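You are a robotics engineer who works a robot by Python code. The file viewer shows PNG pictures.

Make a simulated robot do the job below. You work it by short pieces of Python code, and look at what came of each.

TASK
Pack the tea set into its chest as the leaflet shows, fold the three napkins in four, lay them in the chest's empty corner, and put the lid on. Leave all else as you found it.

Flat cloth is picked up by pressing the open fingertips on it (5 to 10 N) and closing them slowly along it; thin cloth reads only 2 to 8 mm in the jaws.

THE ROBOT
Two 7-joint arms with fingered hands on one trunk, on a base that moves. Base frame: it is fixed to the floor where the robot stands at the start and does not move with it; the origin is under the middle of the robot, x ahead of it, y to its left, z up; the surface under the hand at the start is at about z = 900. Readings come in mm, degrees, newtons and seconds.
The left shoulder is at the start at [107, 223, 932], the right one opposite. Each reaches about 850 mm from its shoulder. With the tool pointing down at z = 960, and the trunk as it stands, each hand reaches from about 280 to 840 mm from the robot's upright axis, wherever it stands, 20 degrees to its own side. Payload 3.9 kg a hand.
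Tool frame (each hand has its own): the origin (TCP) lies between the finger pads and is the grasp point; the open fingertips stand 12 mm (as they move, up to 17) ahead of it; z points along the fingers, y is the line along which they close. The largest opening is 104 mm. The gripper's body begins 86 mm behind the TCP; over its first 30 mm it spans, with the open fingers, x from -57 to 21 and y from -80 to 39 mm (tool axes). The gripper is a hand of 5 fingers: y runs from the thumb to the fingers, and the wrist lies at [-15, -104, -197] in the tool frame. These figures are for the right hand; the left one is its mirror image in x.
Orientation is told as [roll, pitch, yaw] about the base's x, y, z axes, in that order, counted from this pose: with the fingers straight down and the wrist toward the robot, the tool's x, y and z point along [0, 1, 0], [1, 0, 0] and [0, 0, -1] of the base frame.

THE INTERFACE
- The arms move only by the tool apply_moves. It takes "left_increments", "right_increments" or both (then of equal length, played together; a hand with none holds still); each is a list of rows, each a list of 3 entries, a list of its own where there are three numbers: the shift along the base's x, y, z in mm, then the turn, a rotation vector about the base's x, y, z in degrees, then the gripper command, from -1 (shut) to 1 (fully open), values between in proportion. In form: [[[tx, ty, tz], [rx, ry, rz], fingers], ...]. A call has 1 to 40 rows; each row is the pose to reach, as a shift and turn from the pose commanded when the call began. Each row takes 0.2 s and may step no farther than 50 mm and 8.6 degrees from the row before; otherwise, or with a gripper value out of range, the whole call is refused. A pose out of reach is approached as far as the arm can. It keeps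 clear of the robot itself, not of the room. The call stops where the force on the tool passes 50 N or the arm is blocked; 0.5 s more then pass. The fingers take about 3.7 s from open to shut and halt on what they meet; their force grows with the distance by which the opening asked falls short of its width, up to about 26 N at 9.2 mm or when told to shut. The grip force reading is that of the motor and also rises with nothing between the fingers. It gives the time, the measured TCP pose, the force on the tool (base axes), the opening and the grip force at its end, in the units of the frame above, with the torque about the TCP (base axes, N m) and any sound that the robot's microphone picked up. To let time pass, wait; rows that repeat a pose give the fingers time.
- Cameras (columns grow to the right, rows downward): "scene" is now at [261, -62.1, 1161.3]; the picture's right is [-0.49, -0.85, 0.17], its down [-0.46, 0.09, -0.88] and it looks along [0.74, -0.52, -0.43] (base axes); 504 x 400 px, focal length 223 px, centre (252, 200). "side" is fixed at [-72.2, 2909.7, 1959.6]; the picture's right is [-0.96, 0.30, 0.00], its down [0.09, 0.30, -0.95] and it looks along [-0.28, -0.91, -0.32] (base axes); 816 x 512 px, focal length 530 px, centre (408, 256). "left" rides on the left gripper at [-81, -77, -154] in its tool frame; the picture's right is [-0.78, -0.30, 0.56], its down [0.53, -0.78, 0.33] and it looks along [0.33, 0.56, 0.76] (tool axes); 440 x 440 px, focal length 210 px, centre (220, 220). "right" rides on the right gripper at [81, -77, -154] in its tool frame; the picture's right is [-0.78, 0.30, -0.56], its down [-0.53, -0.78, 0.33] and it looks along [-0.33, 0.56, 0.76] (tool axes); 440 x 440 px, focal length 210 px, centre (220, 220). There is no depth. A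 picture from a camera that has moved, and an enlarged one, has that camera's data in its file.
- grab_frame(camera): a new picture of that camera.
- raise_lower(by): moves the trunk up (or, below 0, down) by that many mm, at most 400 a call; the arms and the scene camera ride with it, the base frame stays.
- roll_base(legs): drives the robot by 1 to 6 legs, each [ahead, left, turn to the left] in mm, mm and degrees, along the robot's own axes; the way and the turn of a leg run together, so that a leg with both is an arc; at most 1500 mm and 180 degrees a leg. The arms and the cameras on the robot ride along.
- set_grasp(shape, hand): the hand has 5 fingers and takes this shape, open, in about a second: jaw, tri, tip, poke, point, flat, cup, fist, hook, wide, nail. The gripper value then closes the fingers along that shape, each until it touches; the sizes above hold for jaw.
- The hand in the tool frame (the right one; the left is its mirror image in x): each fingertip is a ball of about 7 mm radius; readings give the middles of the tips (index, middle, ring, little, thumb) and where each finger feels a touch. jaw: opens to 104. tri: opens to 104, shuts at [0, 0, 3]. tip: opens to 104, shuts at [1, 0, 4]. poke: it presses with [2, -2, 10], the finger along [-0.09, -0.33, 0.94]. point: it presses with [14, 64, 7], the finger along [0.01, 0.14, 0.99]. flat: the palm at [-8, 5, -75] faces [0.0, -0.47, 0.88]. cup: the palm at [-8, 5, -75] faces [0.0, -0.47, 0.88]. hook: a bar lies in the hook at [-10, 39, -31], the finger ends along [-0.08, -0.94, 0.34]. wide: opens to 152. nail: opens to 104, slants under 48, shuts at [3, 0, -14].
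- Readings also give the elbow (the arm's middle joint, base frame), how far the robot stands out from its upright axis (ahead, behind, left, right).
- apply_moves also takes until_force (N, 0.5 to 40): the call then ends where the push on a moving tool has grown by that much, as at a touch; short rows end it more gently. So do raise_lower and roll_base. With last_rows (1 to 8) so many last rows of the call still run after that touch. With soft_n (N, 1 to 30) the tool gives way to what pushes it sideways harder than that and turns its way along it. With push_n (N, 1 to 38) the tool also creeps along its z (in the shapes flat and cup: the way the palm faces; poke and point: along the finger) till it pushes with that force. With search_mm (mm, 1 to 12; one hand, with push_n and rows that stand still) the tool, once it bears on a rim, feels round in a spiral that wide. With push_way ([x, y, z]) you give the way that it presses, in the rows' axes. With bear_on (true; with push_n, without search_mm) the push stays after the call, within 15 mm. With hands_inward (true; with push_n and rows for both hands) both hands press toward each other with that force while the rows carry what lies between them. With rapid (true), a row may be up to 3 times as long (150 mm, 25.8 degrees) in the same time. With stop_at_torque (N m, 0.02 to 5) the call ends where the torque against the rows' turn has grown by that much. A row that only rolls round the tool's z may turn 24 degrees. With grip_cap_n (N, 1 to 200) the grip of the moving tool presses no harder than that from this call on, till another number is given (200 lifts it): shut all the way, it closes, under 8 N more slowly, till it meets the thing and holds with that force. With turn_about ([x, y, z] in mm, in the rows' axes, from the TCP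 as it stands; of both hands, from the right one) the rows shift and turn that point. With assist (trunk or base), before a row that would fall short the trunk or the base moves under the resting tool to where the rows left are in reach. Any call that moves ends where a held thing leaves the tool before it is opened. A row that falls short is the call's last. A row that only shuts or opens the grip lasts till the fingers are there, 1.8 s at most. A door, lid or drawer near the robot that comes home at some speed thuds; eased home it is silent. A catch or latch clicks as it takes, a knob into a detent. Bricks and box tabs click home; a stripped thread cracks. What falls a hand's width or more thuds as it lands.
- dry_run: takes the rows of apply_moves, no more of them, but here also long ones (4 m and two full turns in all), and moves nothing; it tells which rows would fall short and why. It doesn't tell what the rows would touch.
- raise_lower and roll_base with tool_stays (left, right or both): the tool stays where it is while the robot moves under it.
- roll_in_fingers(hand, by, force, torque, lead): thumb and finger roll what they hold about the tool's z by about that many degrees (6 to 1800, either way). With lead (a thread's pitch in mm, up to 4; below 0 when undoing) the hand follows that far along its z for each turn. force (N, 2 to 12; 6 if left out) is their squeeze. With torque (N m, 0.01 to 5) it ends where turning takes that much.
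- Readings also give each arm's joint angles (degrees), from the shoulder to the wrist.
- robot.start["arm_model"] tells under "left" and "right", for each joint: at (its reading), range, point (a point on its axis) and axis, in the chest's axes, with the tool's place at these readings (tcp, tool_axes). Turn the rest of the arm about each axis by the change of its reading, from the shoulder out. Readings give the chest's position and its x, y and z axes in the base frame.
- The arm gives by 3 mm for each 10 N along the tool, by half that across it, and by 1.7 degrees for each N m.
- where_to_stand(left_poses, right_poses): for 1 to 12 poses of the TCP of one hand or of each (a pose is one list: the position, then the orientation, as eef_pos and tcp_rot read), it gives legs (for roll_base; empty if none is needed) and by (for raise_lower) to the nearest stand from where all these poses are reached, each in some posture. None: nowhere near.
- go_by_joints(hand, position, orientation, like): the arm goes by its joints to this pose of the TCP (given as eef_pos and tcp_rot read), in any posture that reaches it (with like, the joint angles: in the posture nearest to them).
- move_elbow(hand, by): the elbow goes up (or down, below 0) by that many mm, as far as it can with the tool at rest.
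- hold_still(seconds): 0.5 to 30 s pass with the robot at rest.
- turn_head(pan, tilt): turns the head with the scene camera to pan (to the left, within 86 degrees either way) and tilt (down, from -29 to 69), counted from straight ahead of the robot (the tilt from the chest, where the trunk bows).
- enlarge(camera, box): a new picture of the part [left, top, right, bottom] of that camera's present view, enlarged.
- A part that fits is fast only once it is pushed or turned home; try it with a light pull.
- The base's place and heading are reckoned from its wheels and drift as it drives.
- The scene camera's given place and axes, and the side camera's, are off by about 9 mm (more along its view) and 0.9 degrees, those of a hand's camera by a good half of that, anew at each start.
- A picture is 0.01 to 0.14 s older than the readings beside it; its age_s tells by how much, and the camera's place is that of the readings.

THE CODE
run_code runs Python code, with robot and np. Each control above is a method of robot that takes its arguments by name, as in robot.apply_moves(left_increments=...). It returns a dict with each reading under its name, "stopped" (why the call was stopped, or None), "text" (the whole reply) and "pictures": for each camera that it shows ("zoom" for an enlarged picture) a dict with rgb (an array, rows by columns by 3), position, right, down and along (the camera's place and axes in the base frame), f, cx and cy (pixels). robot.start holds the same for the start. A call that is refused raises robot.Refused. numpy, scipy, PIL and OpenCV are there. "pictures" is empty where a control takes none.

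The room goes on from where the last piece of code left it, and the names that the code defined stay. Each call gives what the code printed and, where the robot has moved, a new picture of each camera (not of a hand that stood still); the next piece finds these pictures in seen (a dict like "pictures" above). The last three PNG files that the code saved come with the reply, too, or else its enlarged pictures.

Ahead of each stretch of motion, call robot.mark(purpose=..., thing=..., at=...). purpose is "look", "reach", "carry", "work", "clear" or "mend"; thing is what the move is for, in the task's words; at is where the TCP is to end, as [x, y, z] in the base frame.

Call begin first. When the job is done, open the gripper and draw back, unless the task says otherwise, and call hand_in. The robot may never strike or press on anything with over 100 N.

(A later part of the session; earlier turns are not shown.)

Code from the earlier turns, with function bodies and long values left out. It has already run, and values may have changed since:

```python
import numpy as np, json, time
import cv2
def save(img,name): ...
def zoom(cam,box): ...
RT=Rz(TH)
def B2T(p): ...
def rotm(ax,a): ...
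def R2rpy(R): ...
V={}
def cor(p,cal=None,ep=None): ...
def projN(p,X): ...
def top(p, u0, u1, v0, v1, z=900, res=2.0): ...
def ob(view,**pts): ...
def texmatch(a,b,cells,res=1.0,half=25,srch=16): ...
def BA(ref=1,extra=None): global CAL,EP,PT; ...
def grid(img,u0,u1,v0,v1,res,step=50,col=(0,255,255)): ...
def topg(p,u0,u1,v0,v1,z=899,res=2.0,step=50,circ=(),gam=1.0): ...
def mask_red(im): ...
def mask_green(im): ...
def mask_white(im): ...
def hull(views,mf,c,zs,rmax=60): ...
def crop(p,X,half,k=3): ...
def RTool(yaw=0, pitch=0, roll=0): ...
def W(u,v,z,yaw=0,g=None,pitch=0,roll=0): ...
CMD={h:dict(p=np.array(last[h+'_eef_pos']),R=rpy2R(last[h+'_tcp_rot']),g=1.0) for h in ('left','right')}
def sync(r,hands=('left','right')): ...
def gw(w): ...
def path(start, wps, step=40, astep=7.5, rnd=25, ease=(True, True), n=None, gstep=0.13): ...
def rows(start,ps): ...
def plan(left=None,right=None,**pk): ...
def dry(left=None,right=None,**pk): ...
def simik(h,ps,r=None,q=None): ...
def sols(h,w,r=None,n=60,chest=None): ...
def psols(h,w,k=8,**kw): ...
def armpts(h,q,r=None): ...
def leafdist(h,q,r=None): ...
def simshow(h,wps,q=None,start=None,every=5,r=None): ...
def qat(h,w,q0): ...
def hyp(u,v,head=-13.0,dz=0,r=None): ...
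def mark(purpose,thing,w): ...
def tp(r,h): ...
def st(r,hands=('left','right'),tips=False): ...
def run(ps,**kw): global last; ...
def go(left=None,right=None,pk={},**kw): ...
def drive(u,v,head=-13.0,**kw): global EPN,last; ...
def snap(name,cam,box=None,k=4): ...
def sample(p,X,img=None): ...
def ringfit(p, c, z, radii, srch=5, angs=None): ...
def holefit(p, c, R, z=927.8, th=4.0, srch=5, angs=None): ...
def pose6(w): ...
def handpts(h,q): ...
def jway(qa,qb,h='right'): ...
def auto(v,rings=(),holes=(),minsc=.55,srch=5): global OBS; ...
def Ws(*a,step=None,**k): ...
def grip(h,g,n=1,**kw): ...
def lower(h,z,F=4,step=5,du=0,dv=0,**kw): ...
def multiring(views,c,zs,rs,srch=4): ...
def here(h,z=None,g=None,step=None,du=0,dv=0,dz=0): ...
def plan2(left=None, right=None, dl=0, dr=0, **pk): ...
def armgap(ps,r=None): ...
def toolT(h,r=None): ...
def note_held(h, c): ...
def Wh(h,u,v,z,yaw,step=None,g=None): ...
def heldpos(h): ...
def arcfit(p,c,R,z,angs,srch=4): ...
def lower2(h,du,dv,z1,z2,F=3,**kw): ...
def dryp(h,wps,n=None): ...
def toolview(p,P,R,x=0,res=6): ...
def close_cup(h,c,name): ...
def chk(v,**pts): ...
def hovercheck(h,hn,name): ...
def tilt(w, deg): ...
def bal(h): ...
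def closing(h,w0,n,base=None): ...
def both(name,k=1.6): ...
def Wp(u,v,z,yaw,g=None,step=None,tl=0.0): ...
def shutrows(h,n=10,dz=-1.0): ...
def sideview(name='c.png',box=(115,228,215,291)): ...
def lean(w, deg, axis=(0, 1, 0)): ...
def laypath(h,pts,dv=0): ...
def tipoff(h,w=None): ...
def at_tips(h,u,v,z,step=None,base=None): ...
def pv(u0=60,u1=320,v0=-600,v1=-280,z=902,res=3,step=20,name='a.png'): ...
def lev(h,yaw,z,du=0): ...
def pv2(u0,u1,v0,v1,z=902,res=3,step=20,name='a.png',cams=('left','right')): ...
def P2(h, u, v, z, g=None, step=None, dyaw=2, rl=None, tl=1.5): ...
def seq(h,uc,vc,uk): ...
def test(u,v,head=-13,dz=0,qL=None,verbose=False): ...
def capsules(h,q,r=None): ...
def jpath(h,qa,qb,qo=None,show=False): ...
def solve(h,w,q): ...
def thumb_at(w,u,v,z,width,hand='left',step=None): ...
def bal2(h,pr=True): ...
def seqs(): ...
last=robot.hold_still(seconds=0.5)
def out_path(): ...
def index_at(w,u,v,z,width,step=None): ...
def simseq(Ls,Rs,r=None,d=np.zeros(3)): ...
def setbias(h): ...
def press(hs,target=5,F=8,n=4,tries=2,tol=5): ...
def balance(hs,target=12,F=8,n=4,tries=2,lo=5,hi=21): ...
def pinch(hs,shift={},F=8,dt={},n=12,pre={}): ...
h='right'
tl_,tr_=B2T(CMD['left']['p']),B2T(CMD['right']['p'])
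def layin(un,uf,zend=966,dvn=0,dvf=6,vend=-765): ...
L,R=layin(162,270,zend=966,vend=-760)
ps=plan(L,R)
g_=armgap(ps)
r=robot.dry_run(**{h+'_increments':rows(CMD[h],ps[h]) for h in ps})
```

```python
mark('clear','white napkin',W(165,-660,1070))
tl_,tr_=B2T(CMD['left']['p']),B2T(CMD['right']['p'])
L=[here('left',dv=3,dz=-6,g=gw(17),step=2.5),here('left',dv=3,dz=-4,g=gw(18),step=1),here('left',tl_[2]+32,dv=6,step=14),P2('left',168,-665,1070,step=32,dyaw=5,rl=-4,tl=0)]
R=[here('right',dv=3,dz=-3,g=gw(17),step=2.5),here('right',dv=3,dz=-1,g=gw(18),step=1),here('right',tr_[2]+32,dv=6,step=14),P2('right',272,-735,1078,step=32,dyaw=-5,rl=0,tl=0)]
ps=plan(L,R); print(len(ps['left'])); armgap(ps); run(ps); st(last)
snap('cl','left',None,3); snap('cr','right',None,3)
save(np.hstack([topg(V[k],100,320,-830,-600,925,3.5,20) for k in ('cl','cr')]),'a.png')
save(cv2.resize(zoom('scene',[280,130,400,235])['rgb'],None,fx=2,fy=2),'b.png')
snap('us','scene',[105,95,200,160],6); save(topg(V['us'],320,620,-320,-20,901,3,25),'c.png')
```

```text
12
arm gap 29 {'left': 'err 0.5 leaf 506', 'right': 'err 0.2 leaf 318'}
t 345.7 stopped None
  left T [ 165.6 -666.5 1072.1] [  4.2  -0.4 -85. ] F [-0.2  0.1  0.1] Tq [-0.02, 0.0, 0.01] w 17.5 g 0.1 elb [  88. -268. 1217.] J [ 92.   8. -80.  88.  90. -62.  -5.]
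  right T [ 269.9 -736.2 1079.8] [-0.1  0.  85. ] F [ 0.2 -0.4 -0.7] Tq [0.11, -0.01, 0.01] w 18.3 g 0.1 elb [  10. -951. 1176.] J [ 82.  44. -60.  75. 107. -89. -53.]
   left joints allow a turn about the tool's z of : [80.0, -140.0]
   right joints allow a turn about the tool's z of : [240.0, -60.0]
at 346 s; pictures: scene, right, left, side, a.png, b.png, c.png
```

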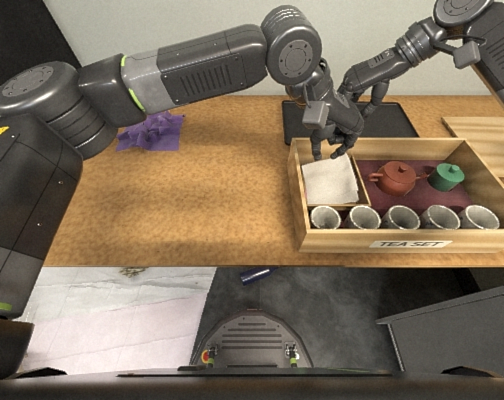

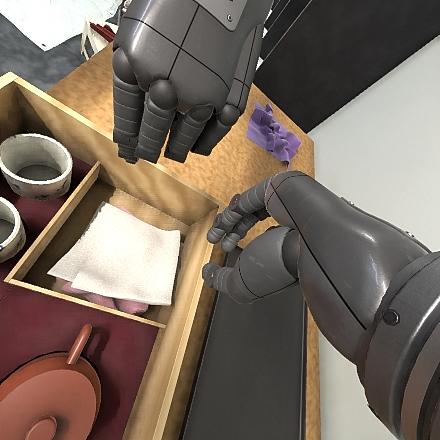

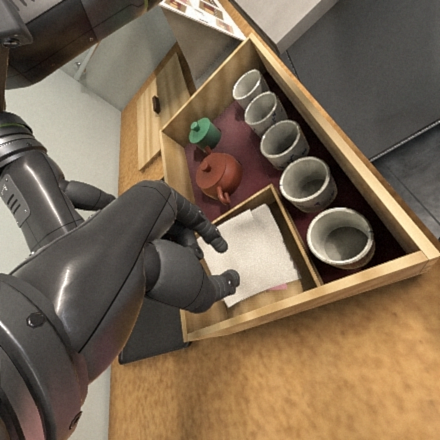

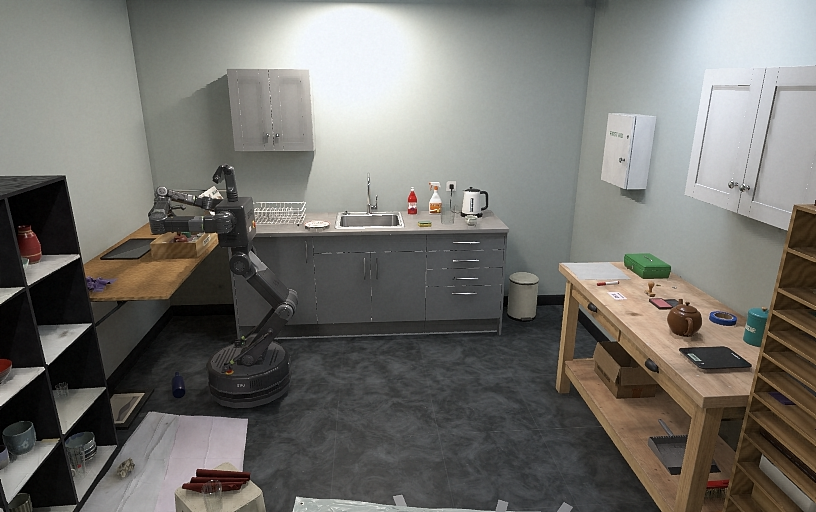

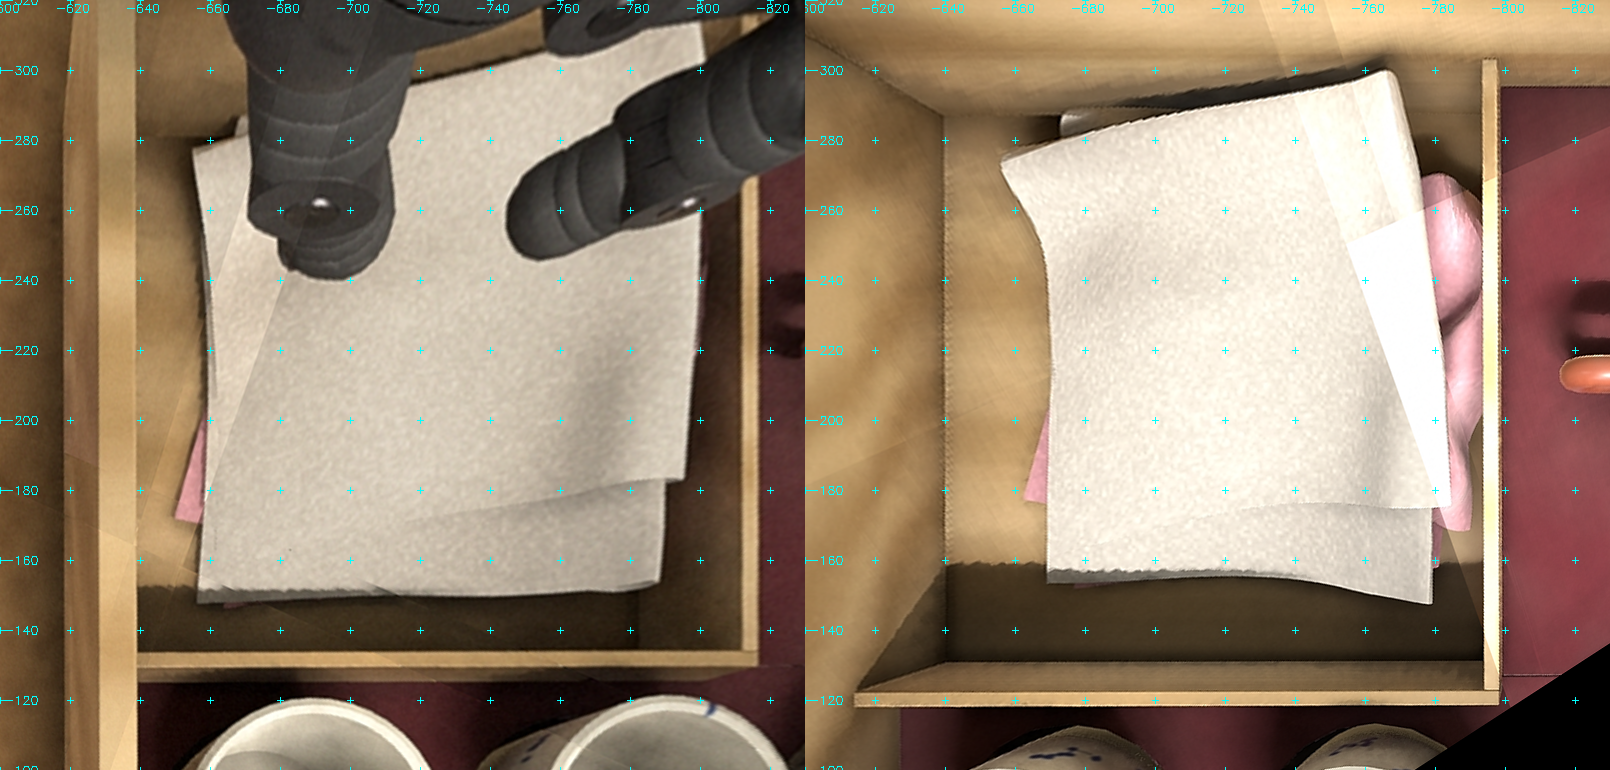

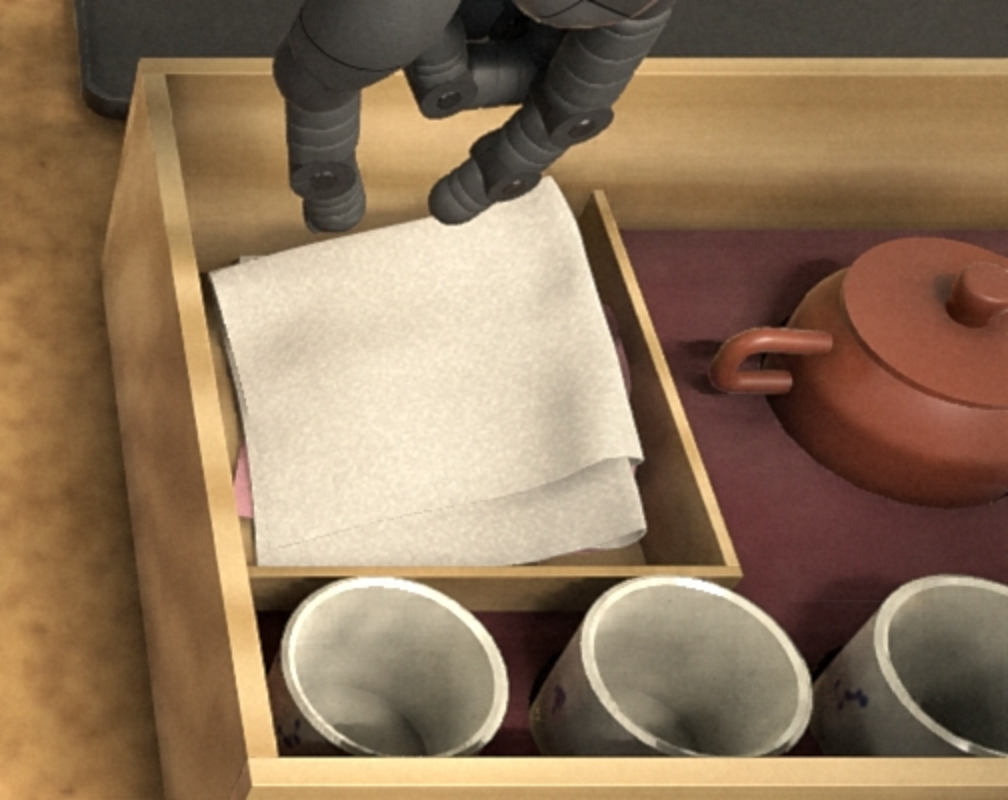

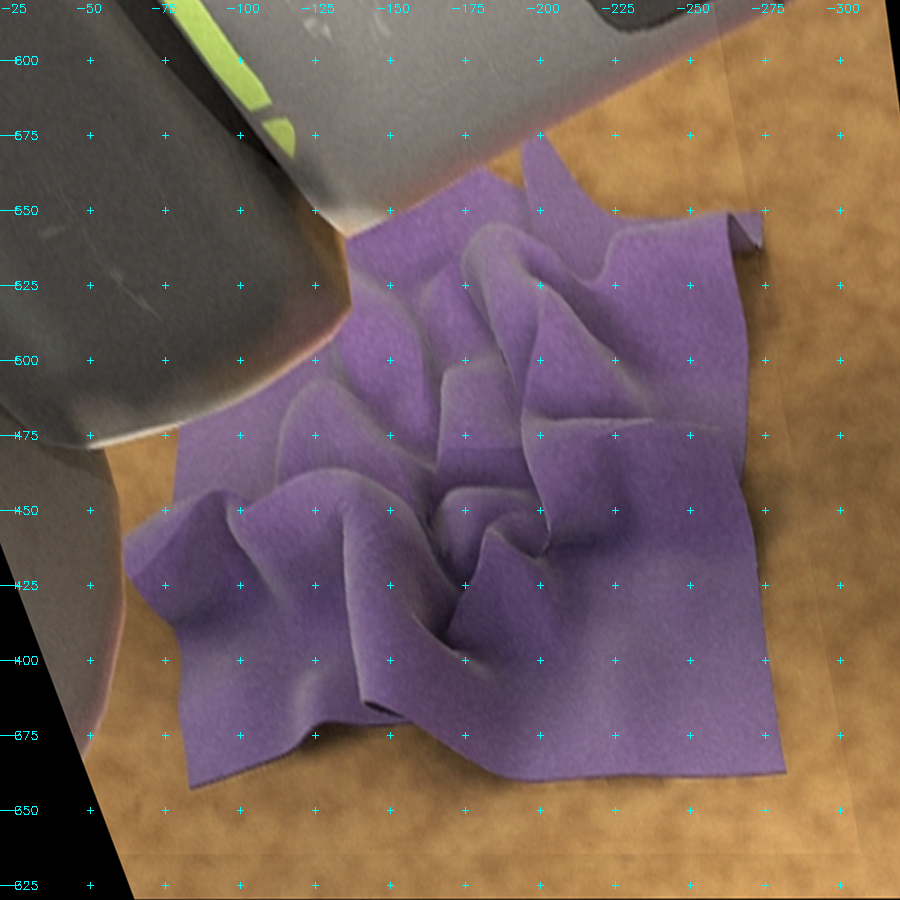

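```python
mark('reach','purple napkin',W(388,-95,912))
last=robot.set_grasp(shape='tip',hand='right'); CMD['right']['g']=1.0
drive(-255,-320); st(last)
snap('us','scene',[165,90,265,165],6); save(topg(V['us'],320,620,-320,20,901,3,25),'a.png')
def shelfgap(ps,h='left'):
    g=1e9
    for q,e,el in simik(h,ps):
        P_,R_=capsules(h,q); d=np.hypot(np.maximum(270-P_[:,0],0),np.maximum(12-P_[:,1],0))-R_; g=min(g,d.min())
    return round(g)
save(cv2.resize(zoom('scene',[90,40,290,200])['rgb'],None,fx=2,fy=2),'b.png')
```

```text
base [-252.8 -317.3    0. ] -12.9 None
t 348.9 stopped None
  left T [ 163.4 -472.9 1073.1] [  4.3  -0.2 -85.3] F [ 0.3  0.2 -0.1] Tq [-0.03, 0.07, -0.02] w 18.3 g 0.1 elb [  90.  -70. 1216.] J [ 92.   8. -80.  88.  90. -62.  -6.]
  right T [ 267.7 -542.9 1080.3] [-0.2 -0.1 84.8] F [-0.  -0.3 -0.3] Tq [0.05, -0.02, -0.01] w 98.0 g 0.1 elb [  13. -752. 1176.] J [ 82.  43. -60.  74. 107. -89. -53.]
at 349 s; pictures: scene, right, left, side, a.png, b.png
```

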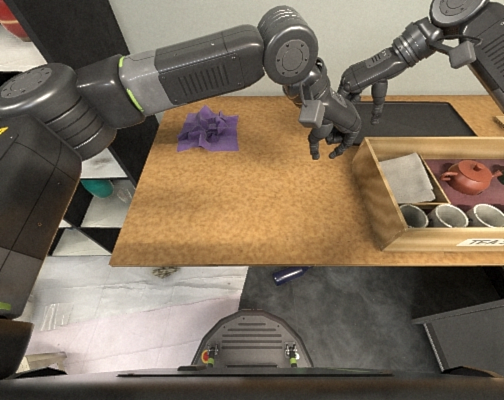

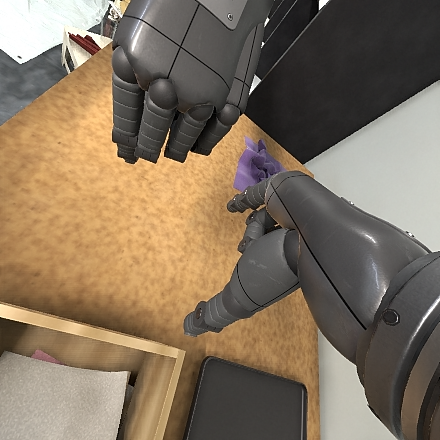

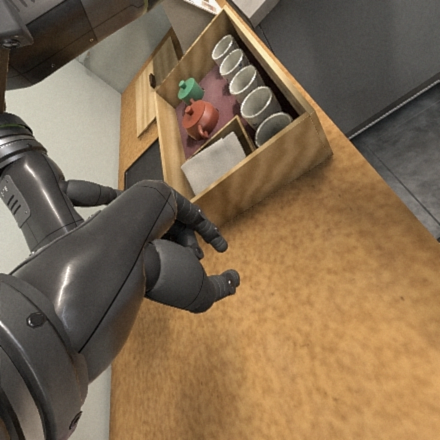

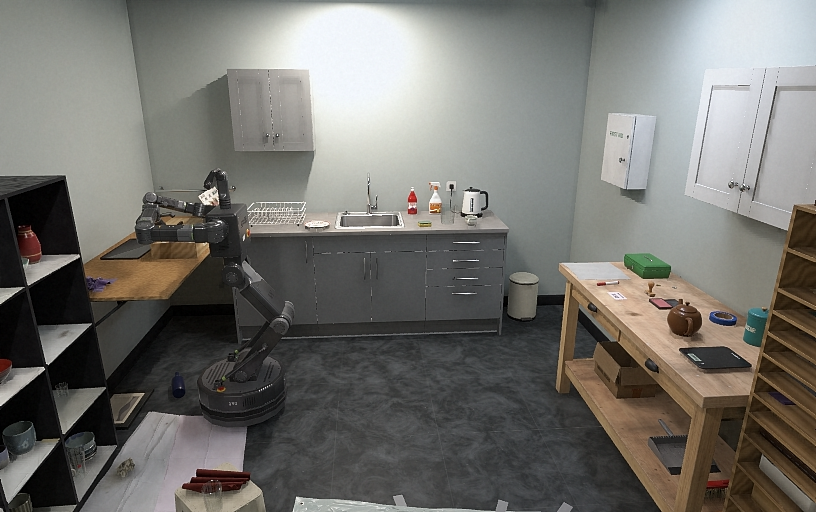

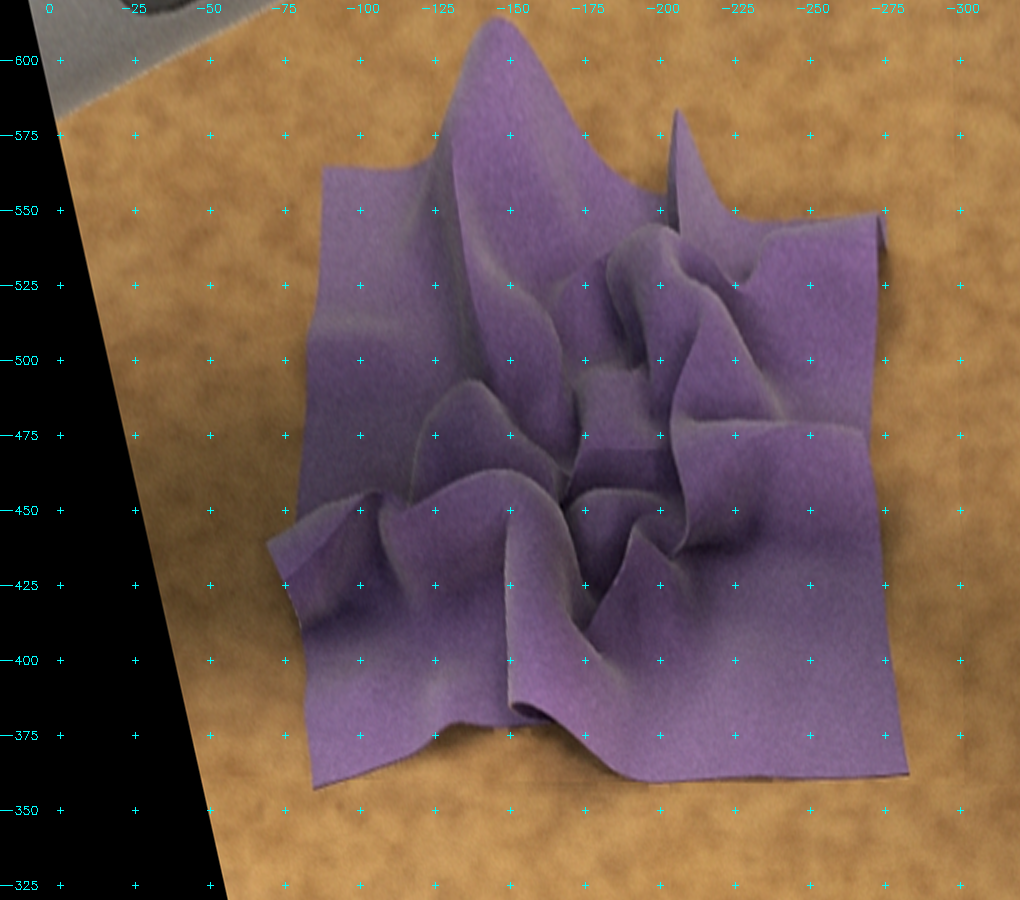

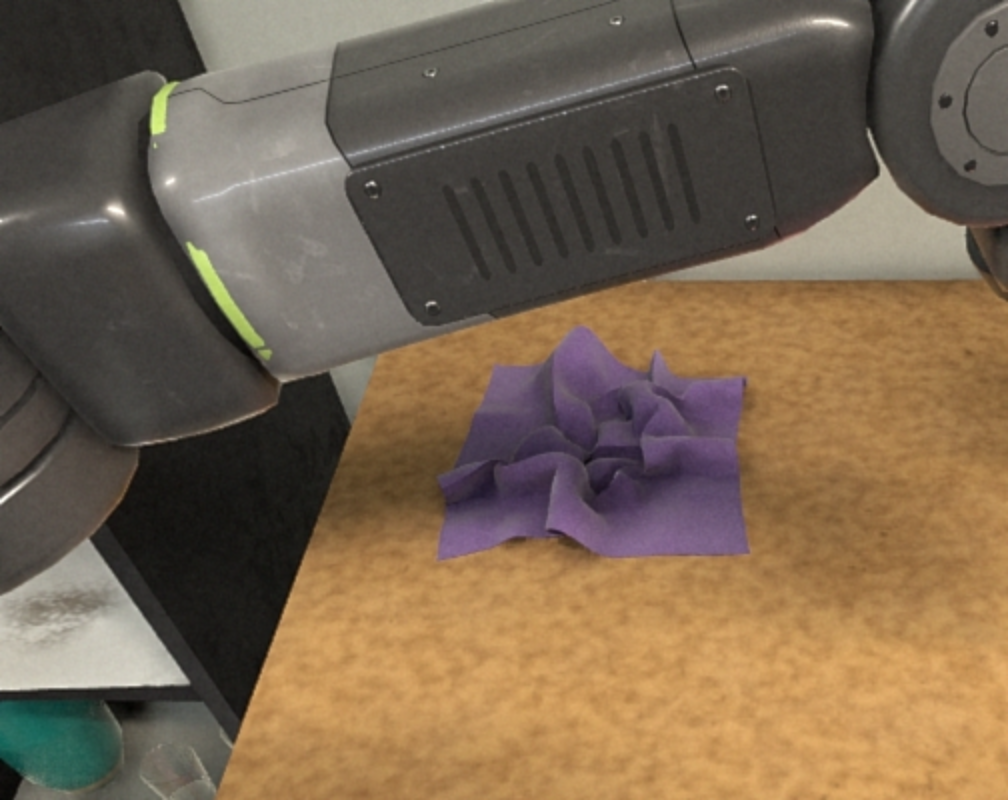

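```python
L=[Ws(250,-270,1040,-45,g=gw(30),step=42),Ws(375,-110,975,-3,step=42),Ws(391,-98,948,0,step=16),Ws(391,-98,915,0,step=10)]
R=[Ws(320,-430,1040,60,g=gw(70),step=42),Ws(385,-272,975,30,g=gw(34),step=42),Ws(393,-257,948,30,g=gw(32),step=16),Ws(393,-257,915,30,step=10)]
ps=plan(L,R,gstep=0.11); print(len(ps['left']),'shelf',shelfgap(ps['left'])); g_=armgap(ps)
r=robot.dry_run(**{h+'_increments':rows(CMD[h],ps[h]) for h in ps}); print(r['text'][:100]); print(np.round(simik('left',ps['left'])[-1][2]))
```

```text
19 shelf 7
arm gap 10 {'left': 'err 0.4 leaf 803', 'right': 'err 0.4 leaf 527'}
every row is in reach
left fingertips at the last pose, as now bent (base frame): [[758.0, -87.0, 91
[  34.   79. 1156.]
at 349 s; pictures: scene, side
```

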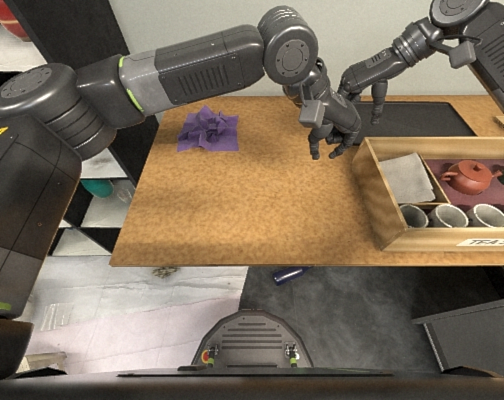

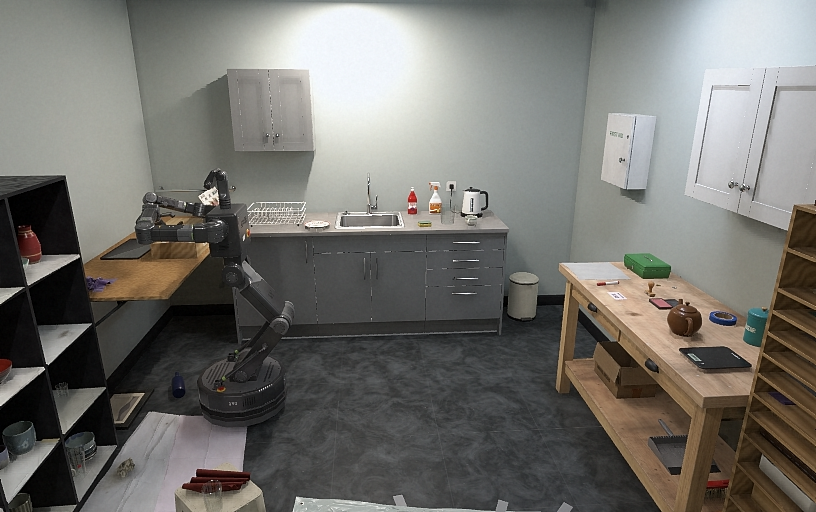

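```python
def rollt(w,deg): # about the tool's y (closing line); >0 leans the top to the right at yaw 0
    return dict(w,R=w['R']@rotm([0,1,0],np.radians(deg)))
print(np.round(RT.T@rollt(W(0,0,0),15)['R'][:,2],2))
for a,b,yl,yr in ((12,12,0,35),(16,18,0,40),(16,20,5,40),(20,22,0,45)):
    L=[Ws(250,-275,1040,-45,g=gw(30),step=42),rollt(Ws(370,-115,978,yl-5,step=42),a),rollt(Ws(391,-98,948,yl,step=16),a),rollt(Ws(391,-98,915,yl,step=10),a)]
    R=[Ws(320,-450,1040,65,g=gw(70),step=42),rollt(Ws(383,-290,978,yr,g=gw(34),step=42),b),rollt(Ws(393,-258,948,yr,g=gw(32),step=16),b),rollt(Ws(393,-257,915,yr,step=10),b)]
    ps=plan(L,R,gstep=0.11); print(a,b,yl,yr,len(ps['left']),'shelf',shelfgap(ps['left']),np.round(simik('left',ps['left'])[-1][0]),np.round(simik('right',ps['right'])[-1][0])); g_=armgap(ps)
```

```text
[ 0.   0.3 -1. ]
12 12 0 35 20 shelf 41 [ 83.  32. -94.  72.  49. -62.  49.] [ 76.  -2. -72.  34.  80. -51.  -2.]
arm gap 20 {'left': 'err 0.4 leaf 802', 'right': 'err 0.4 leaf 527'}
16 18 0 40 20 shelf 53 [ 83.  30. -95.  72.  47. -64.  50.] [ 78.  -9. -65.  13.  93. -55. -25.]
arm gap 36 {'left': 'err 0.4 leaf 802', 'right': 'err 0.4 leaf 527'}
16 20 5 40 20 shelf 59 [ 84.  28. -96.  70.  47. -67.  54.] [ 79. -11. -64.   7.  95. -56. -29.]
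arm gap 36 {'left': 'err 0.4 leaf 803', 'right': 'err 2.1 leaf 527'}
20 22 0 45 20 shelf 65 [ 84.  28. -97.  71.  45. -67.  50.] [ 79. -12. -66.   5. 103. -59. -35.]
arm gap 16 {'left': 'err 0.4 leaf 803', 'right': 'err 14.8 leaf 527'}
at 349 s; pictures: none, as the robot has not moved
```

```python
a,b,yl,yr=12,11,0,36
L=[Ws(250,-275,1040,-45,g=gw(30),step=42),rollt(Ws(370,-115,978,yl-5,step=42),a),rollt(Ws(391,-98,948,yl,step=16),a),rollt(Ws(391,-98,915.5,yl,step=10),a)]
R=[Ws(320,-450,1040,65,g=gw(70),step=42),rollt(Ws(383,-290,978,yr,g=gw(34),step=42),b),rollt(Ws(391,-258,948,yr,g=gw(32),step=16),b),rollt(Ws(391,-256,915.5,yr,step=10),b)]
ps=plan(L,R,gstep=0.11); g_=armgap(ps)
r=robot.dry_run(**{h+'_increments':rows(CMD[h],ps[h]) for h in ps}); print(r['text'][:100])
if g_>10 and 'short' not in r['text']:
    run(ps); st(last,tips=True)
    snap('pl','left',None,3); snap('pr','right',None,3)
    save(np.hstack([topg(V[k],320,520,-320,-40,901,3,20) for k in ('pl','pr')]),'a.png'); both('b.png')
    save(cv2.resize(zoom('scene',[130,40,330,200])['rgb'],None,fx=2,fy=2),'c.png')
```

```text
arm gap 19 {'left': 'err 0.4 leaf 802', 'right': 'err 0.5 leaf 527'}
every row is in reach
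left fingertips at the last pose, as now bent (base frame): [[758.0, -86.0, 91
t 354.0 stopped None
  left T [392.8 -95.9 914.3] [11.9 -0.2  0. ] F [-0.2  0.3  0. ] Tq [-0.05, -0.01, -0.02] w 29.3 g 0.1 elb [  49.   58. 1159.] J [ 82.  31. -92.  71.  49. -61.  48.]
    tips [[0.8, 21.9, 4.0], [7.4, -3.4, -46.5], [23.9, -6.7, -54.9], [37.1, -7.5, -62.9], [-0.6, -23.4, 2.5]]
  right T [ 393.1 -254.8  915.3] [10.9  0.1 36.1] F [-0.1 -0.   0.5] Tq [-0.08, 0.02, 0.0] w 30.7 g 0.0 elb [  79. -503. 1129.] J [ 76.  -4. -72.  31.  80. -51.  -5.]
    tips [[0.0, 23.1, 4.6], [-8.3, -4.3, -47.5], [-24.1, -7.1, -54.8], [-36.0, -7.8, -61.7], [0.4, -24.4, 3.2]]
   left joints allow a turn about the tool's z of : [70.0, -80.0]
   right joints allow a turn about the tool's z of : [60.0, -10.0]
at 354 s; pictures: scene, right, left, side, a.png, b.png, c.png
```

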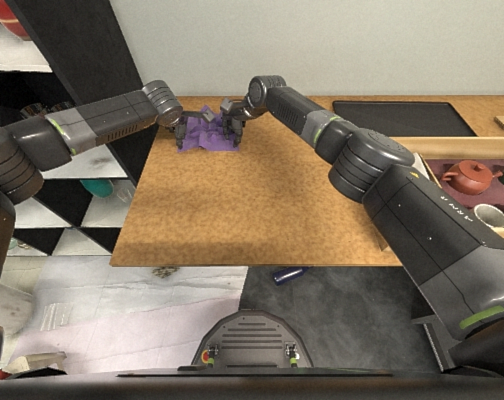

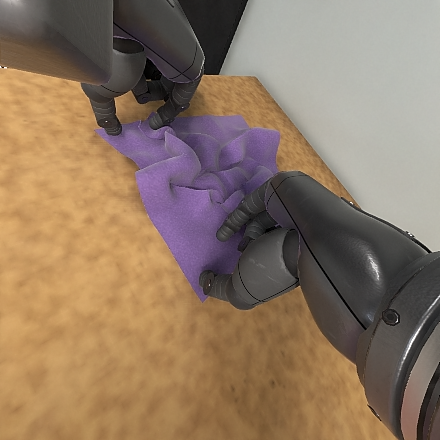

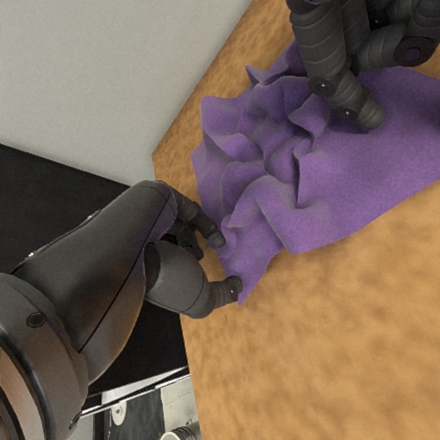

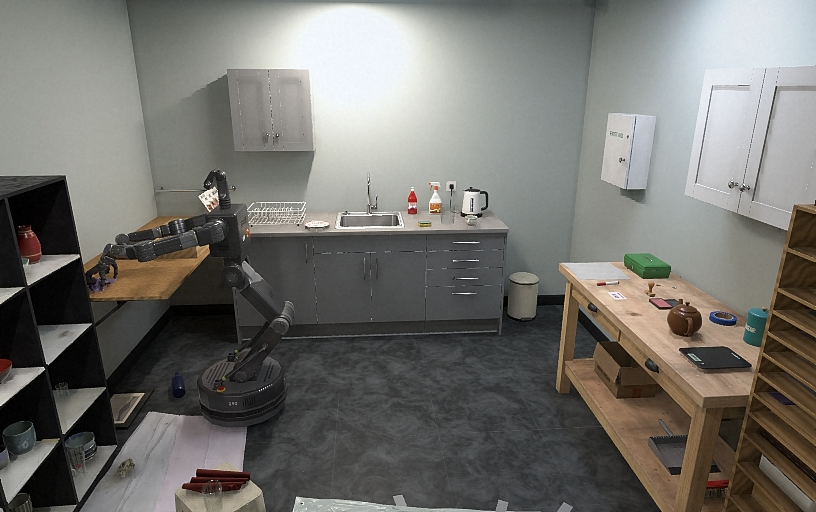

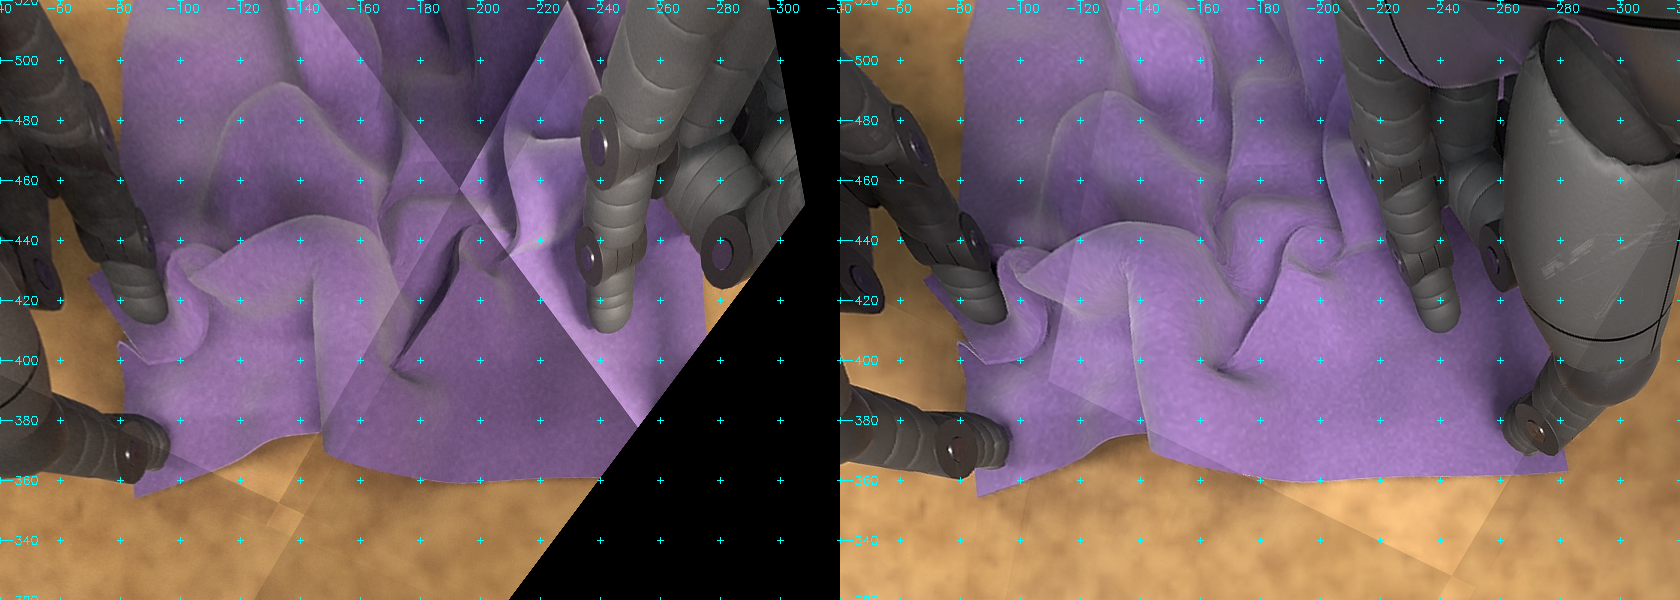

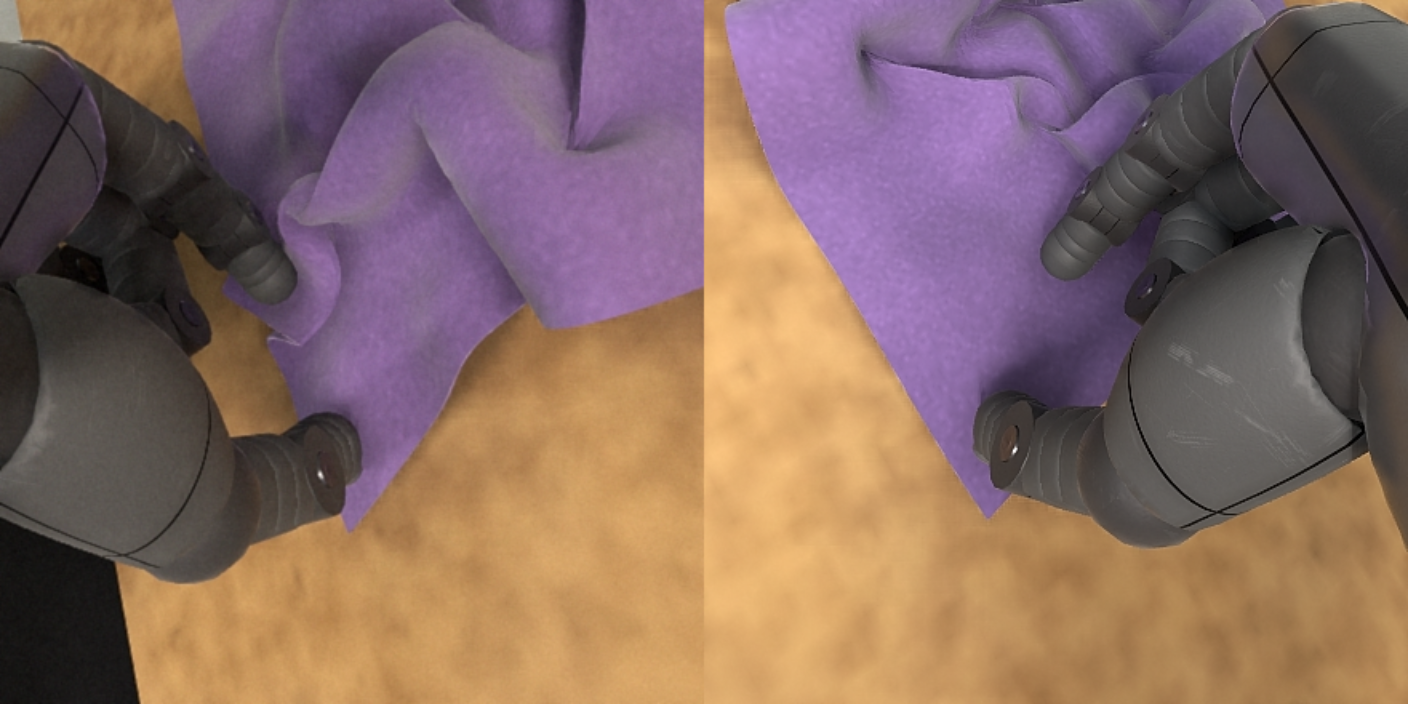

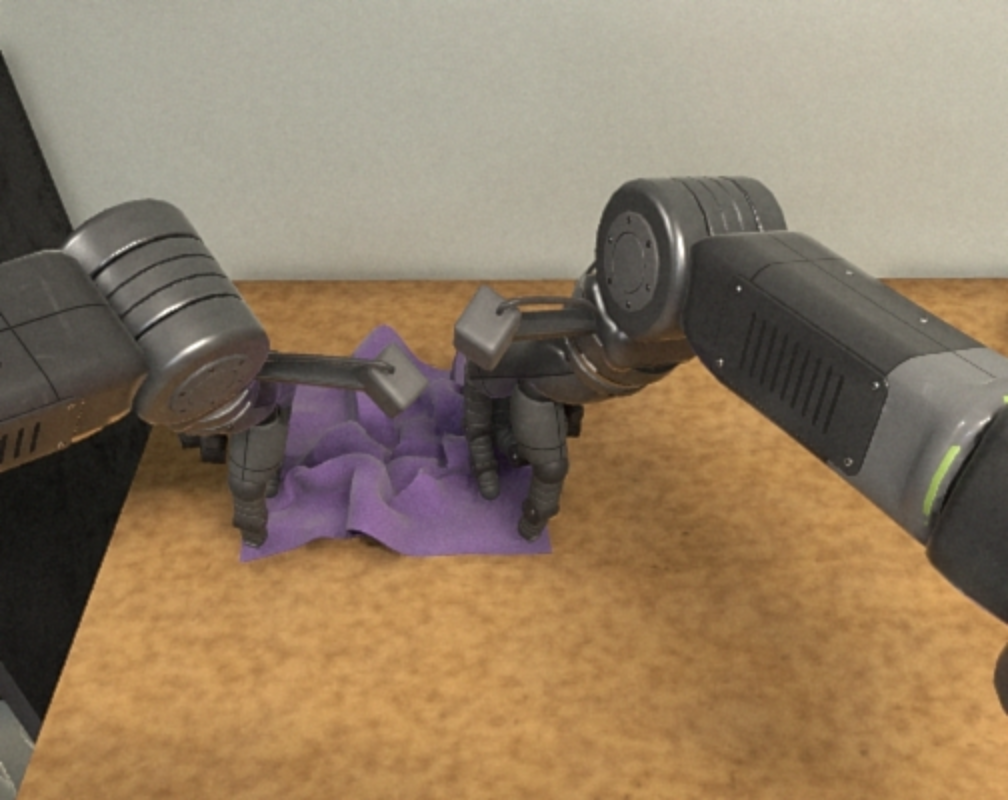

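```python
mark('work','purple napkin',W(355,-97,913))
for h in CMD: setbias(h)
def tiltabout(w,deg,y): # tilt about the point (0,y,11) of the tool
    q=w['p']+w['R']@np.array([0,y,11.0]); n=tilt(w,deg); n['p']=q-n['R']@np.array([0,y,11.0]); return n
bl=tiltabout(here('left',dv=-3,dz=-1,g=CMD['left']['g']),-10,-23); br=tiltabout(here('right',dz=-1.5,g=CMD['right']['g']),-4,-24)
ps={'left':path(CMD['left'],[bl],rnd=0,n=3),'right':path(CMD['right'],[br],rnd=0,n=3)}
ps={h:p+[p[-1]]*2 for h,p in ps.items()}
el=dict(bl,p=bl['p']+RT@np.array([-42,2,0.]),step=9); er=dict(br,p=br['p']+RT@np.array([-34,-38,0.]),step=9)
ql=path(bl,[el]); qr=path(br,[er],n=len(ql)); ps={'left':ps['left']+ql,'right':ps['right']+qr}
print('shelf',shelfgap(ps['left'])); g_=armgap(ps)
if g_>10:
    run(ps,push_n=4); st(last,tips=True)
    snap('pl','left',None,3); snap('pr','right',None,3)
    save(np.hstack([topg(V[k],290,520,-340,-40,901,3,20) for k in ('pl','pr')]),'a.png'); both('b.png')
```

```text
shelf 41
arm gap 20 {'left': 'err 0.1 leaf 1058', 'right': 'err 0.4 leaf 654'}
!! ended off the aim None {'left': array([ 4.7,  2.2, -2. ]), 'right': array([ 3. ,  4.6, -1.7])}
t 356.8 stopped None
  left T [351.5 -97.6 916.2] [ 12.  -10.2  -2.2] F [ 3.8 -0.6  7.8] Tq [-0.05, 0.13, -0.02] w 30.7 g 0.1 elb [  16.  104. 1147.] J [ 78.  41. -92.  91.  32. -62.  63.]
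    tips [[0.8, 21.9, 4.0], [7.4, -3.4, -46.5], [23.9, -6.7, -54.9], [37.1, -7.5, -62.9], [-0.9, -20.7, 1.7]]
  right T [ 359.5 -290.2  913.9] [11.1 -4.3 35.3] F [1.9 2.1 7.5] Tq [-0.09, 0.1, -0.02] w 30.6 g 0.1 elb [  69. -598. 1103.] J [ 72.  13. -74.  61.  71. -48.  12.]
    tips [[0.0, 23.1, 4.6], [-8.3, -4.3, -47.5], [-24.1, -7.1, -54.8], [-36.0, -7.8, -61.7], [-0.6, -21.0, 3.0]]
   left_touch : [None, None, None, None, [-3.7, -24.5, 11.4]]
   right_touch : [None, None, None, None, [-4.6, -24.0, 11.4]]
   left joints allow a turn about the tool's z of : [120.0, -130.0]
   right joints allow a turn about the tool's z of : [90.0, -40.0]
at 357 s; pictures: scene, right, left, side, a.png, b.png
```

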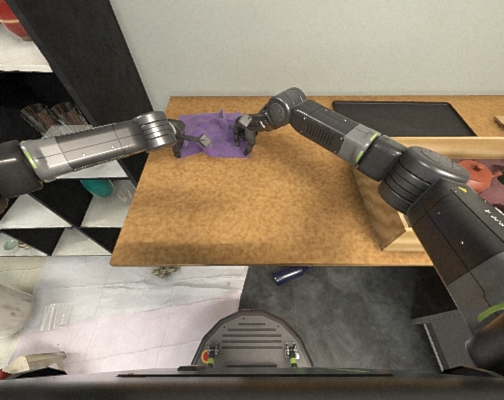

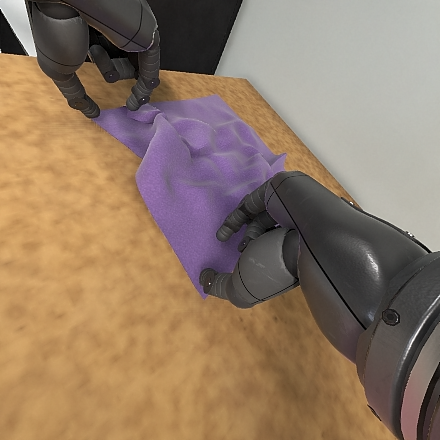

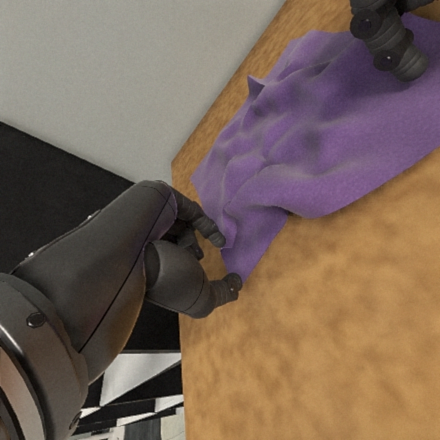

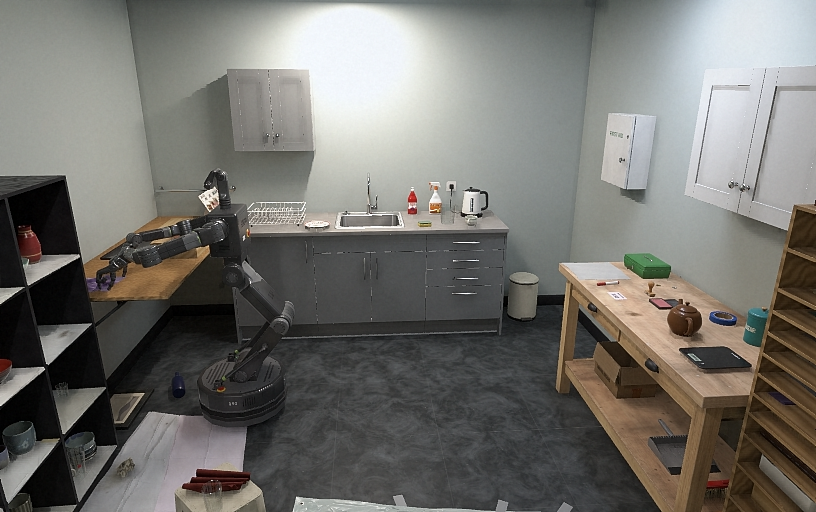

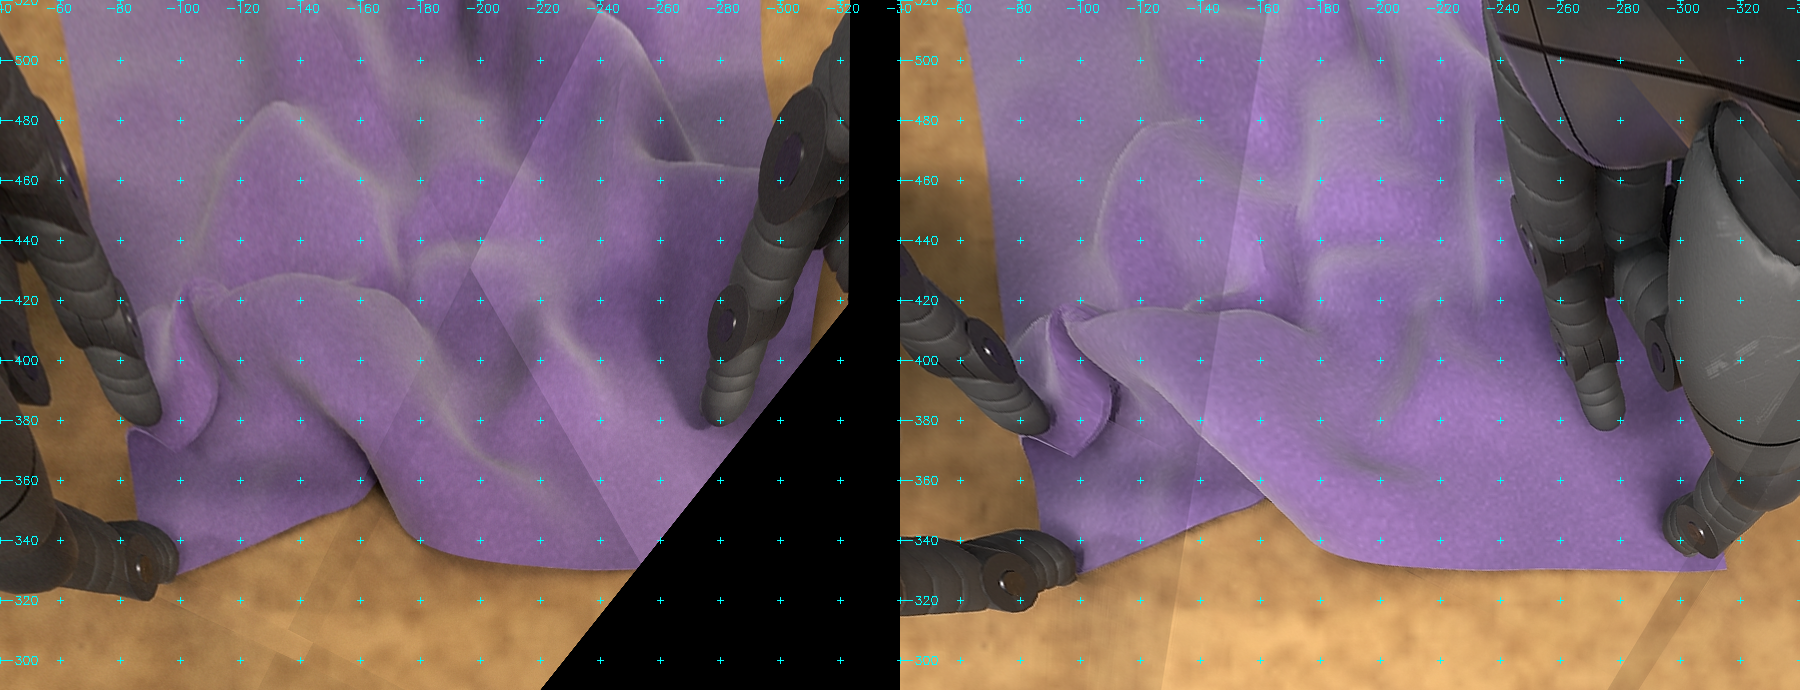

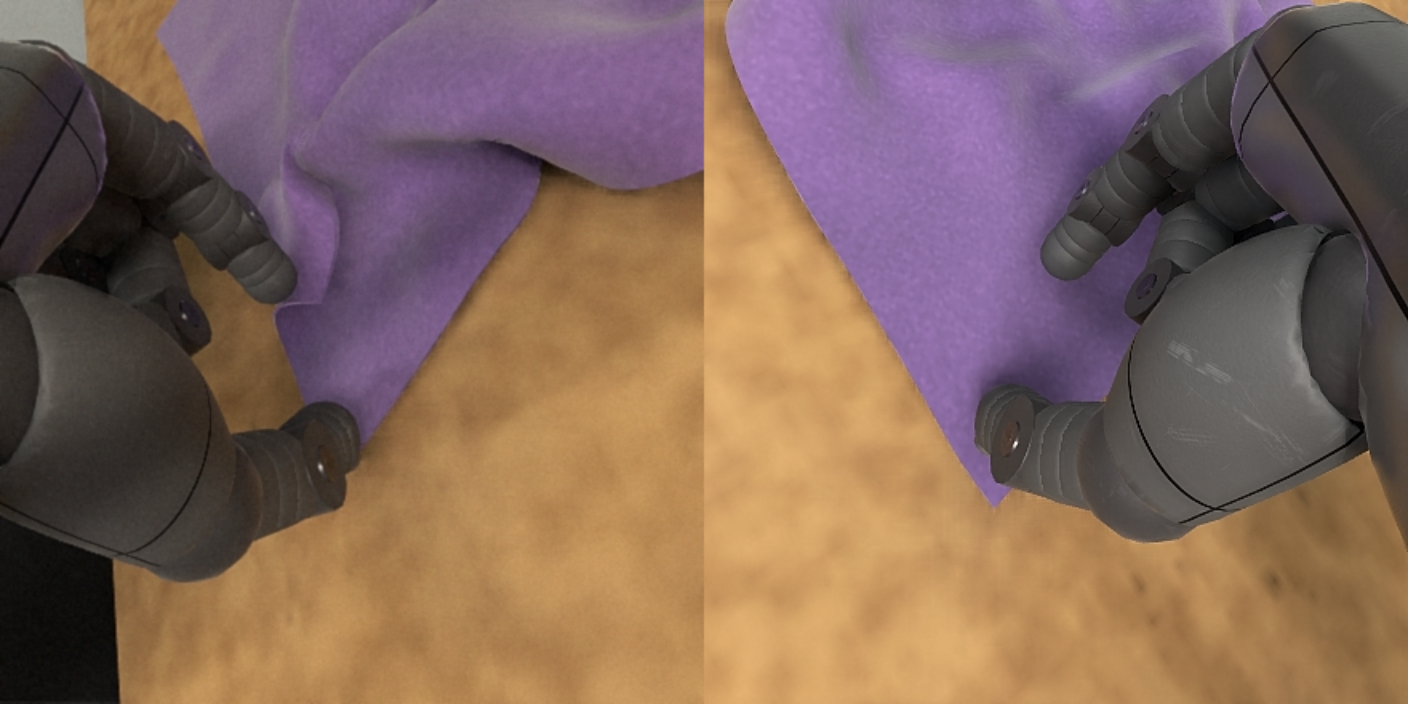

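```python
st(last,tips=True)
a=snap('p1s','scene',[100,100,400,400],4); b=snap('p1l','left',[0,0,440,440],3); c=snap('p1r','right',[0,0,440,440],3)
save(topg(V['p1s'],250,680,-420,20,z=901,res=2.2),'a')
save(V['p1l']['rgb'],'b'); save(V['p1r']['rgb'],'c')
```

```text
t 356.8 stopped None
  left T [351.5 -97.6 916.2] [ 12.  -10.2  -2.2] F [ 3.8 -0.6  7.8] Tq [-0.05, 0.13, -0.02] w 30.7 g 0.1 elb [  16.  104. 1147.] J [ 78.  41. -92.  91.  32. -62.  63.]
    tips [[0.8, 21.9, 4.0], [7.4, -3.4, -46.5], [23.9, -6.7, -54.9], [37.1, -7.5, -62.9], [-0.9, -20.7, 1.7]]
  right T [ 359.5 -290.2  913.9] [11.1 -4.3 35.3] F [1.9 2.1 7.5] Tq [-0.09, 0.1, -0.02] w 30.6 g 0.1 elb [  69. -598. 1103.] J [ 72.  13. -74.  61.  71. -48.  12.]
    tips [[0.0, 23.1, 4.6], [-8.3, -4.3, -47.5], [-24.1, -7.1, -54.8], [-36.0, -7.8, -61.7], [-0.6, -21.0, 3.0]]
   left_touch : [None, None, None, None, [-3.7, -24.5, 11.4]]
   right_touch : [None, None, None, None, [-4.6, -24.0, 11.4]]
   left joints allow a turn about the tool's z of : [120.0, -130.0]
   right joints allow a turn about the tool's z of : [90.0, -40.0]
Traceback (most recent call last):
  File "code144", line 3, in <module>
    save(topg(V['p1s'],250,680,-420,20,z=901,res=2.2),'a')
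    ~~~~^^^^^^^^^^^^^^^^^^^^^^^^^^^^^^^^^^^^^^^^^^^^^^^^^^
  File "code5", line 3, in save
    Image.fromarray(np.ascontiguousarray(img)).save(name)
    ~~~~~~~~~~~~~~~~~~~~~~~~~~~~~~~~~~~~~~~~~~~~~~~^^^^^^
ValueError: unknown file extension:
at 357 s; pictures: 2214_zoom.png, 2215_zoom.png, 2216_zoom.png
```

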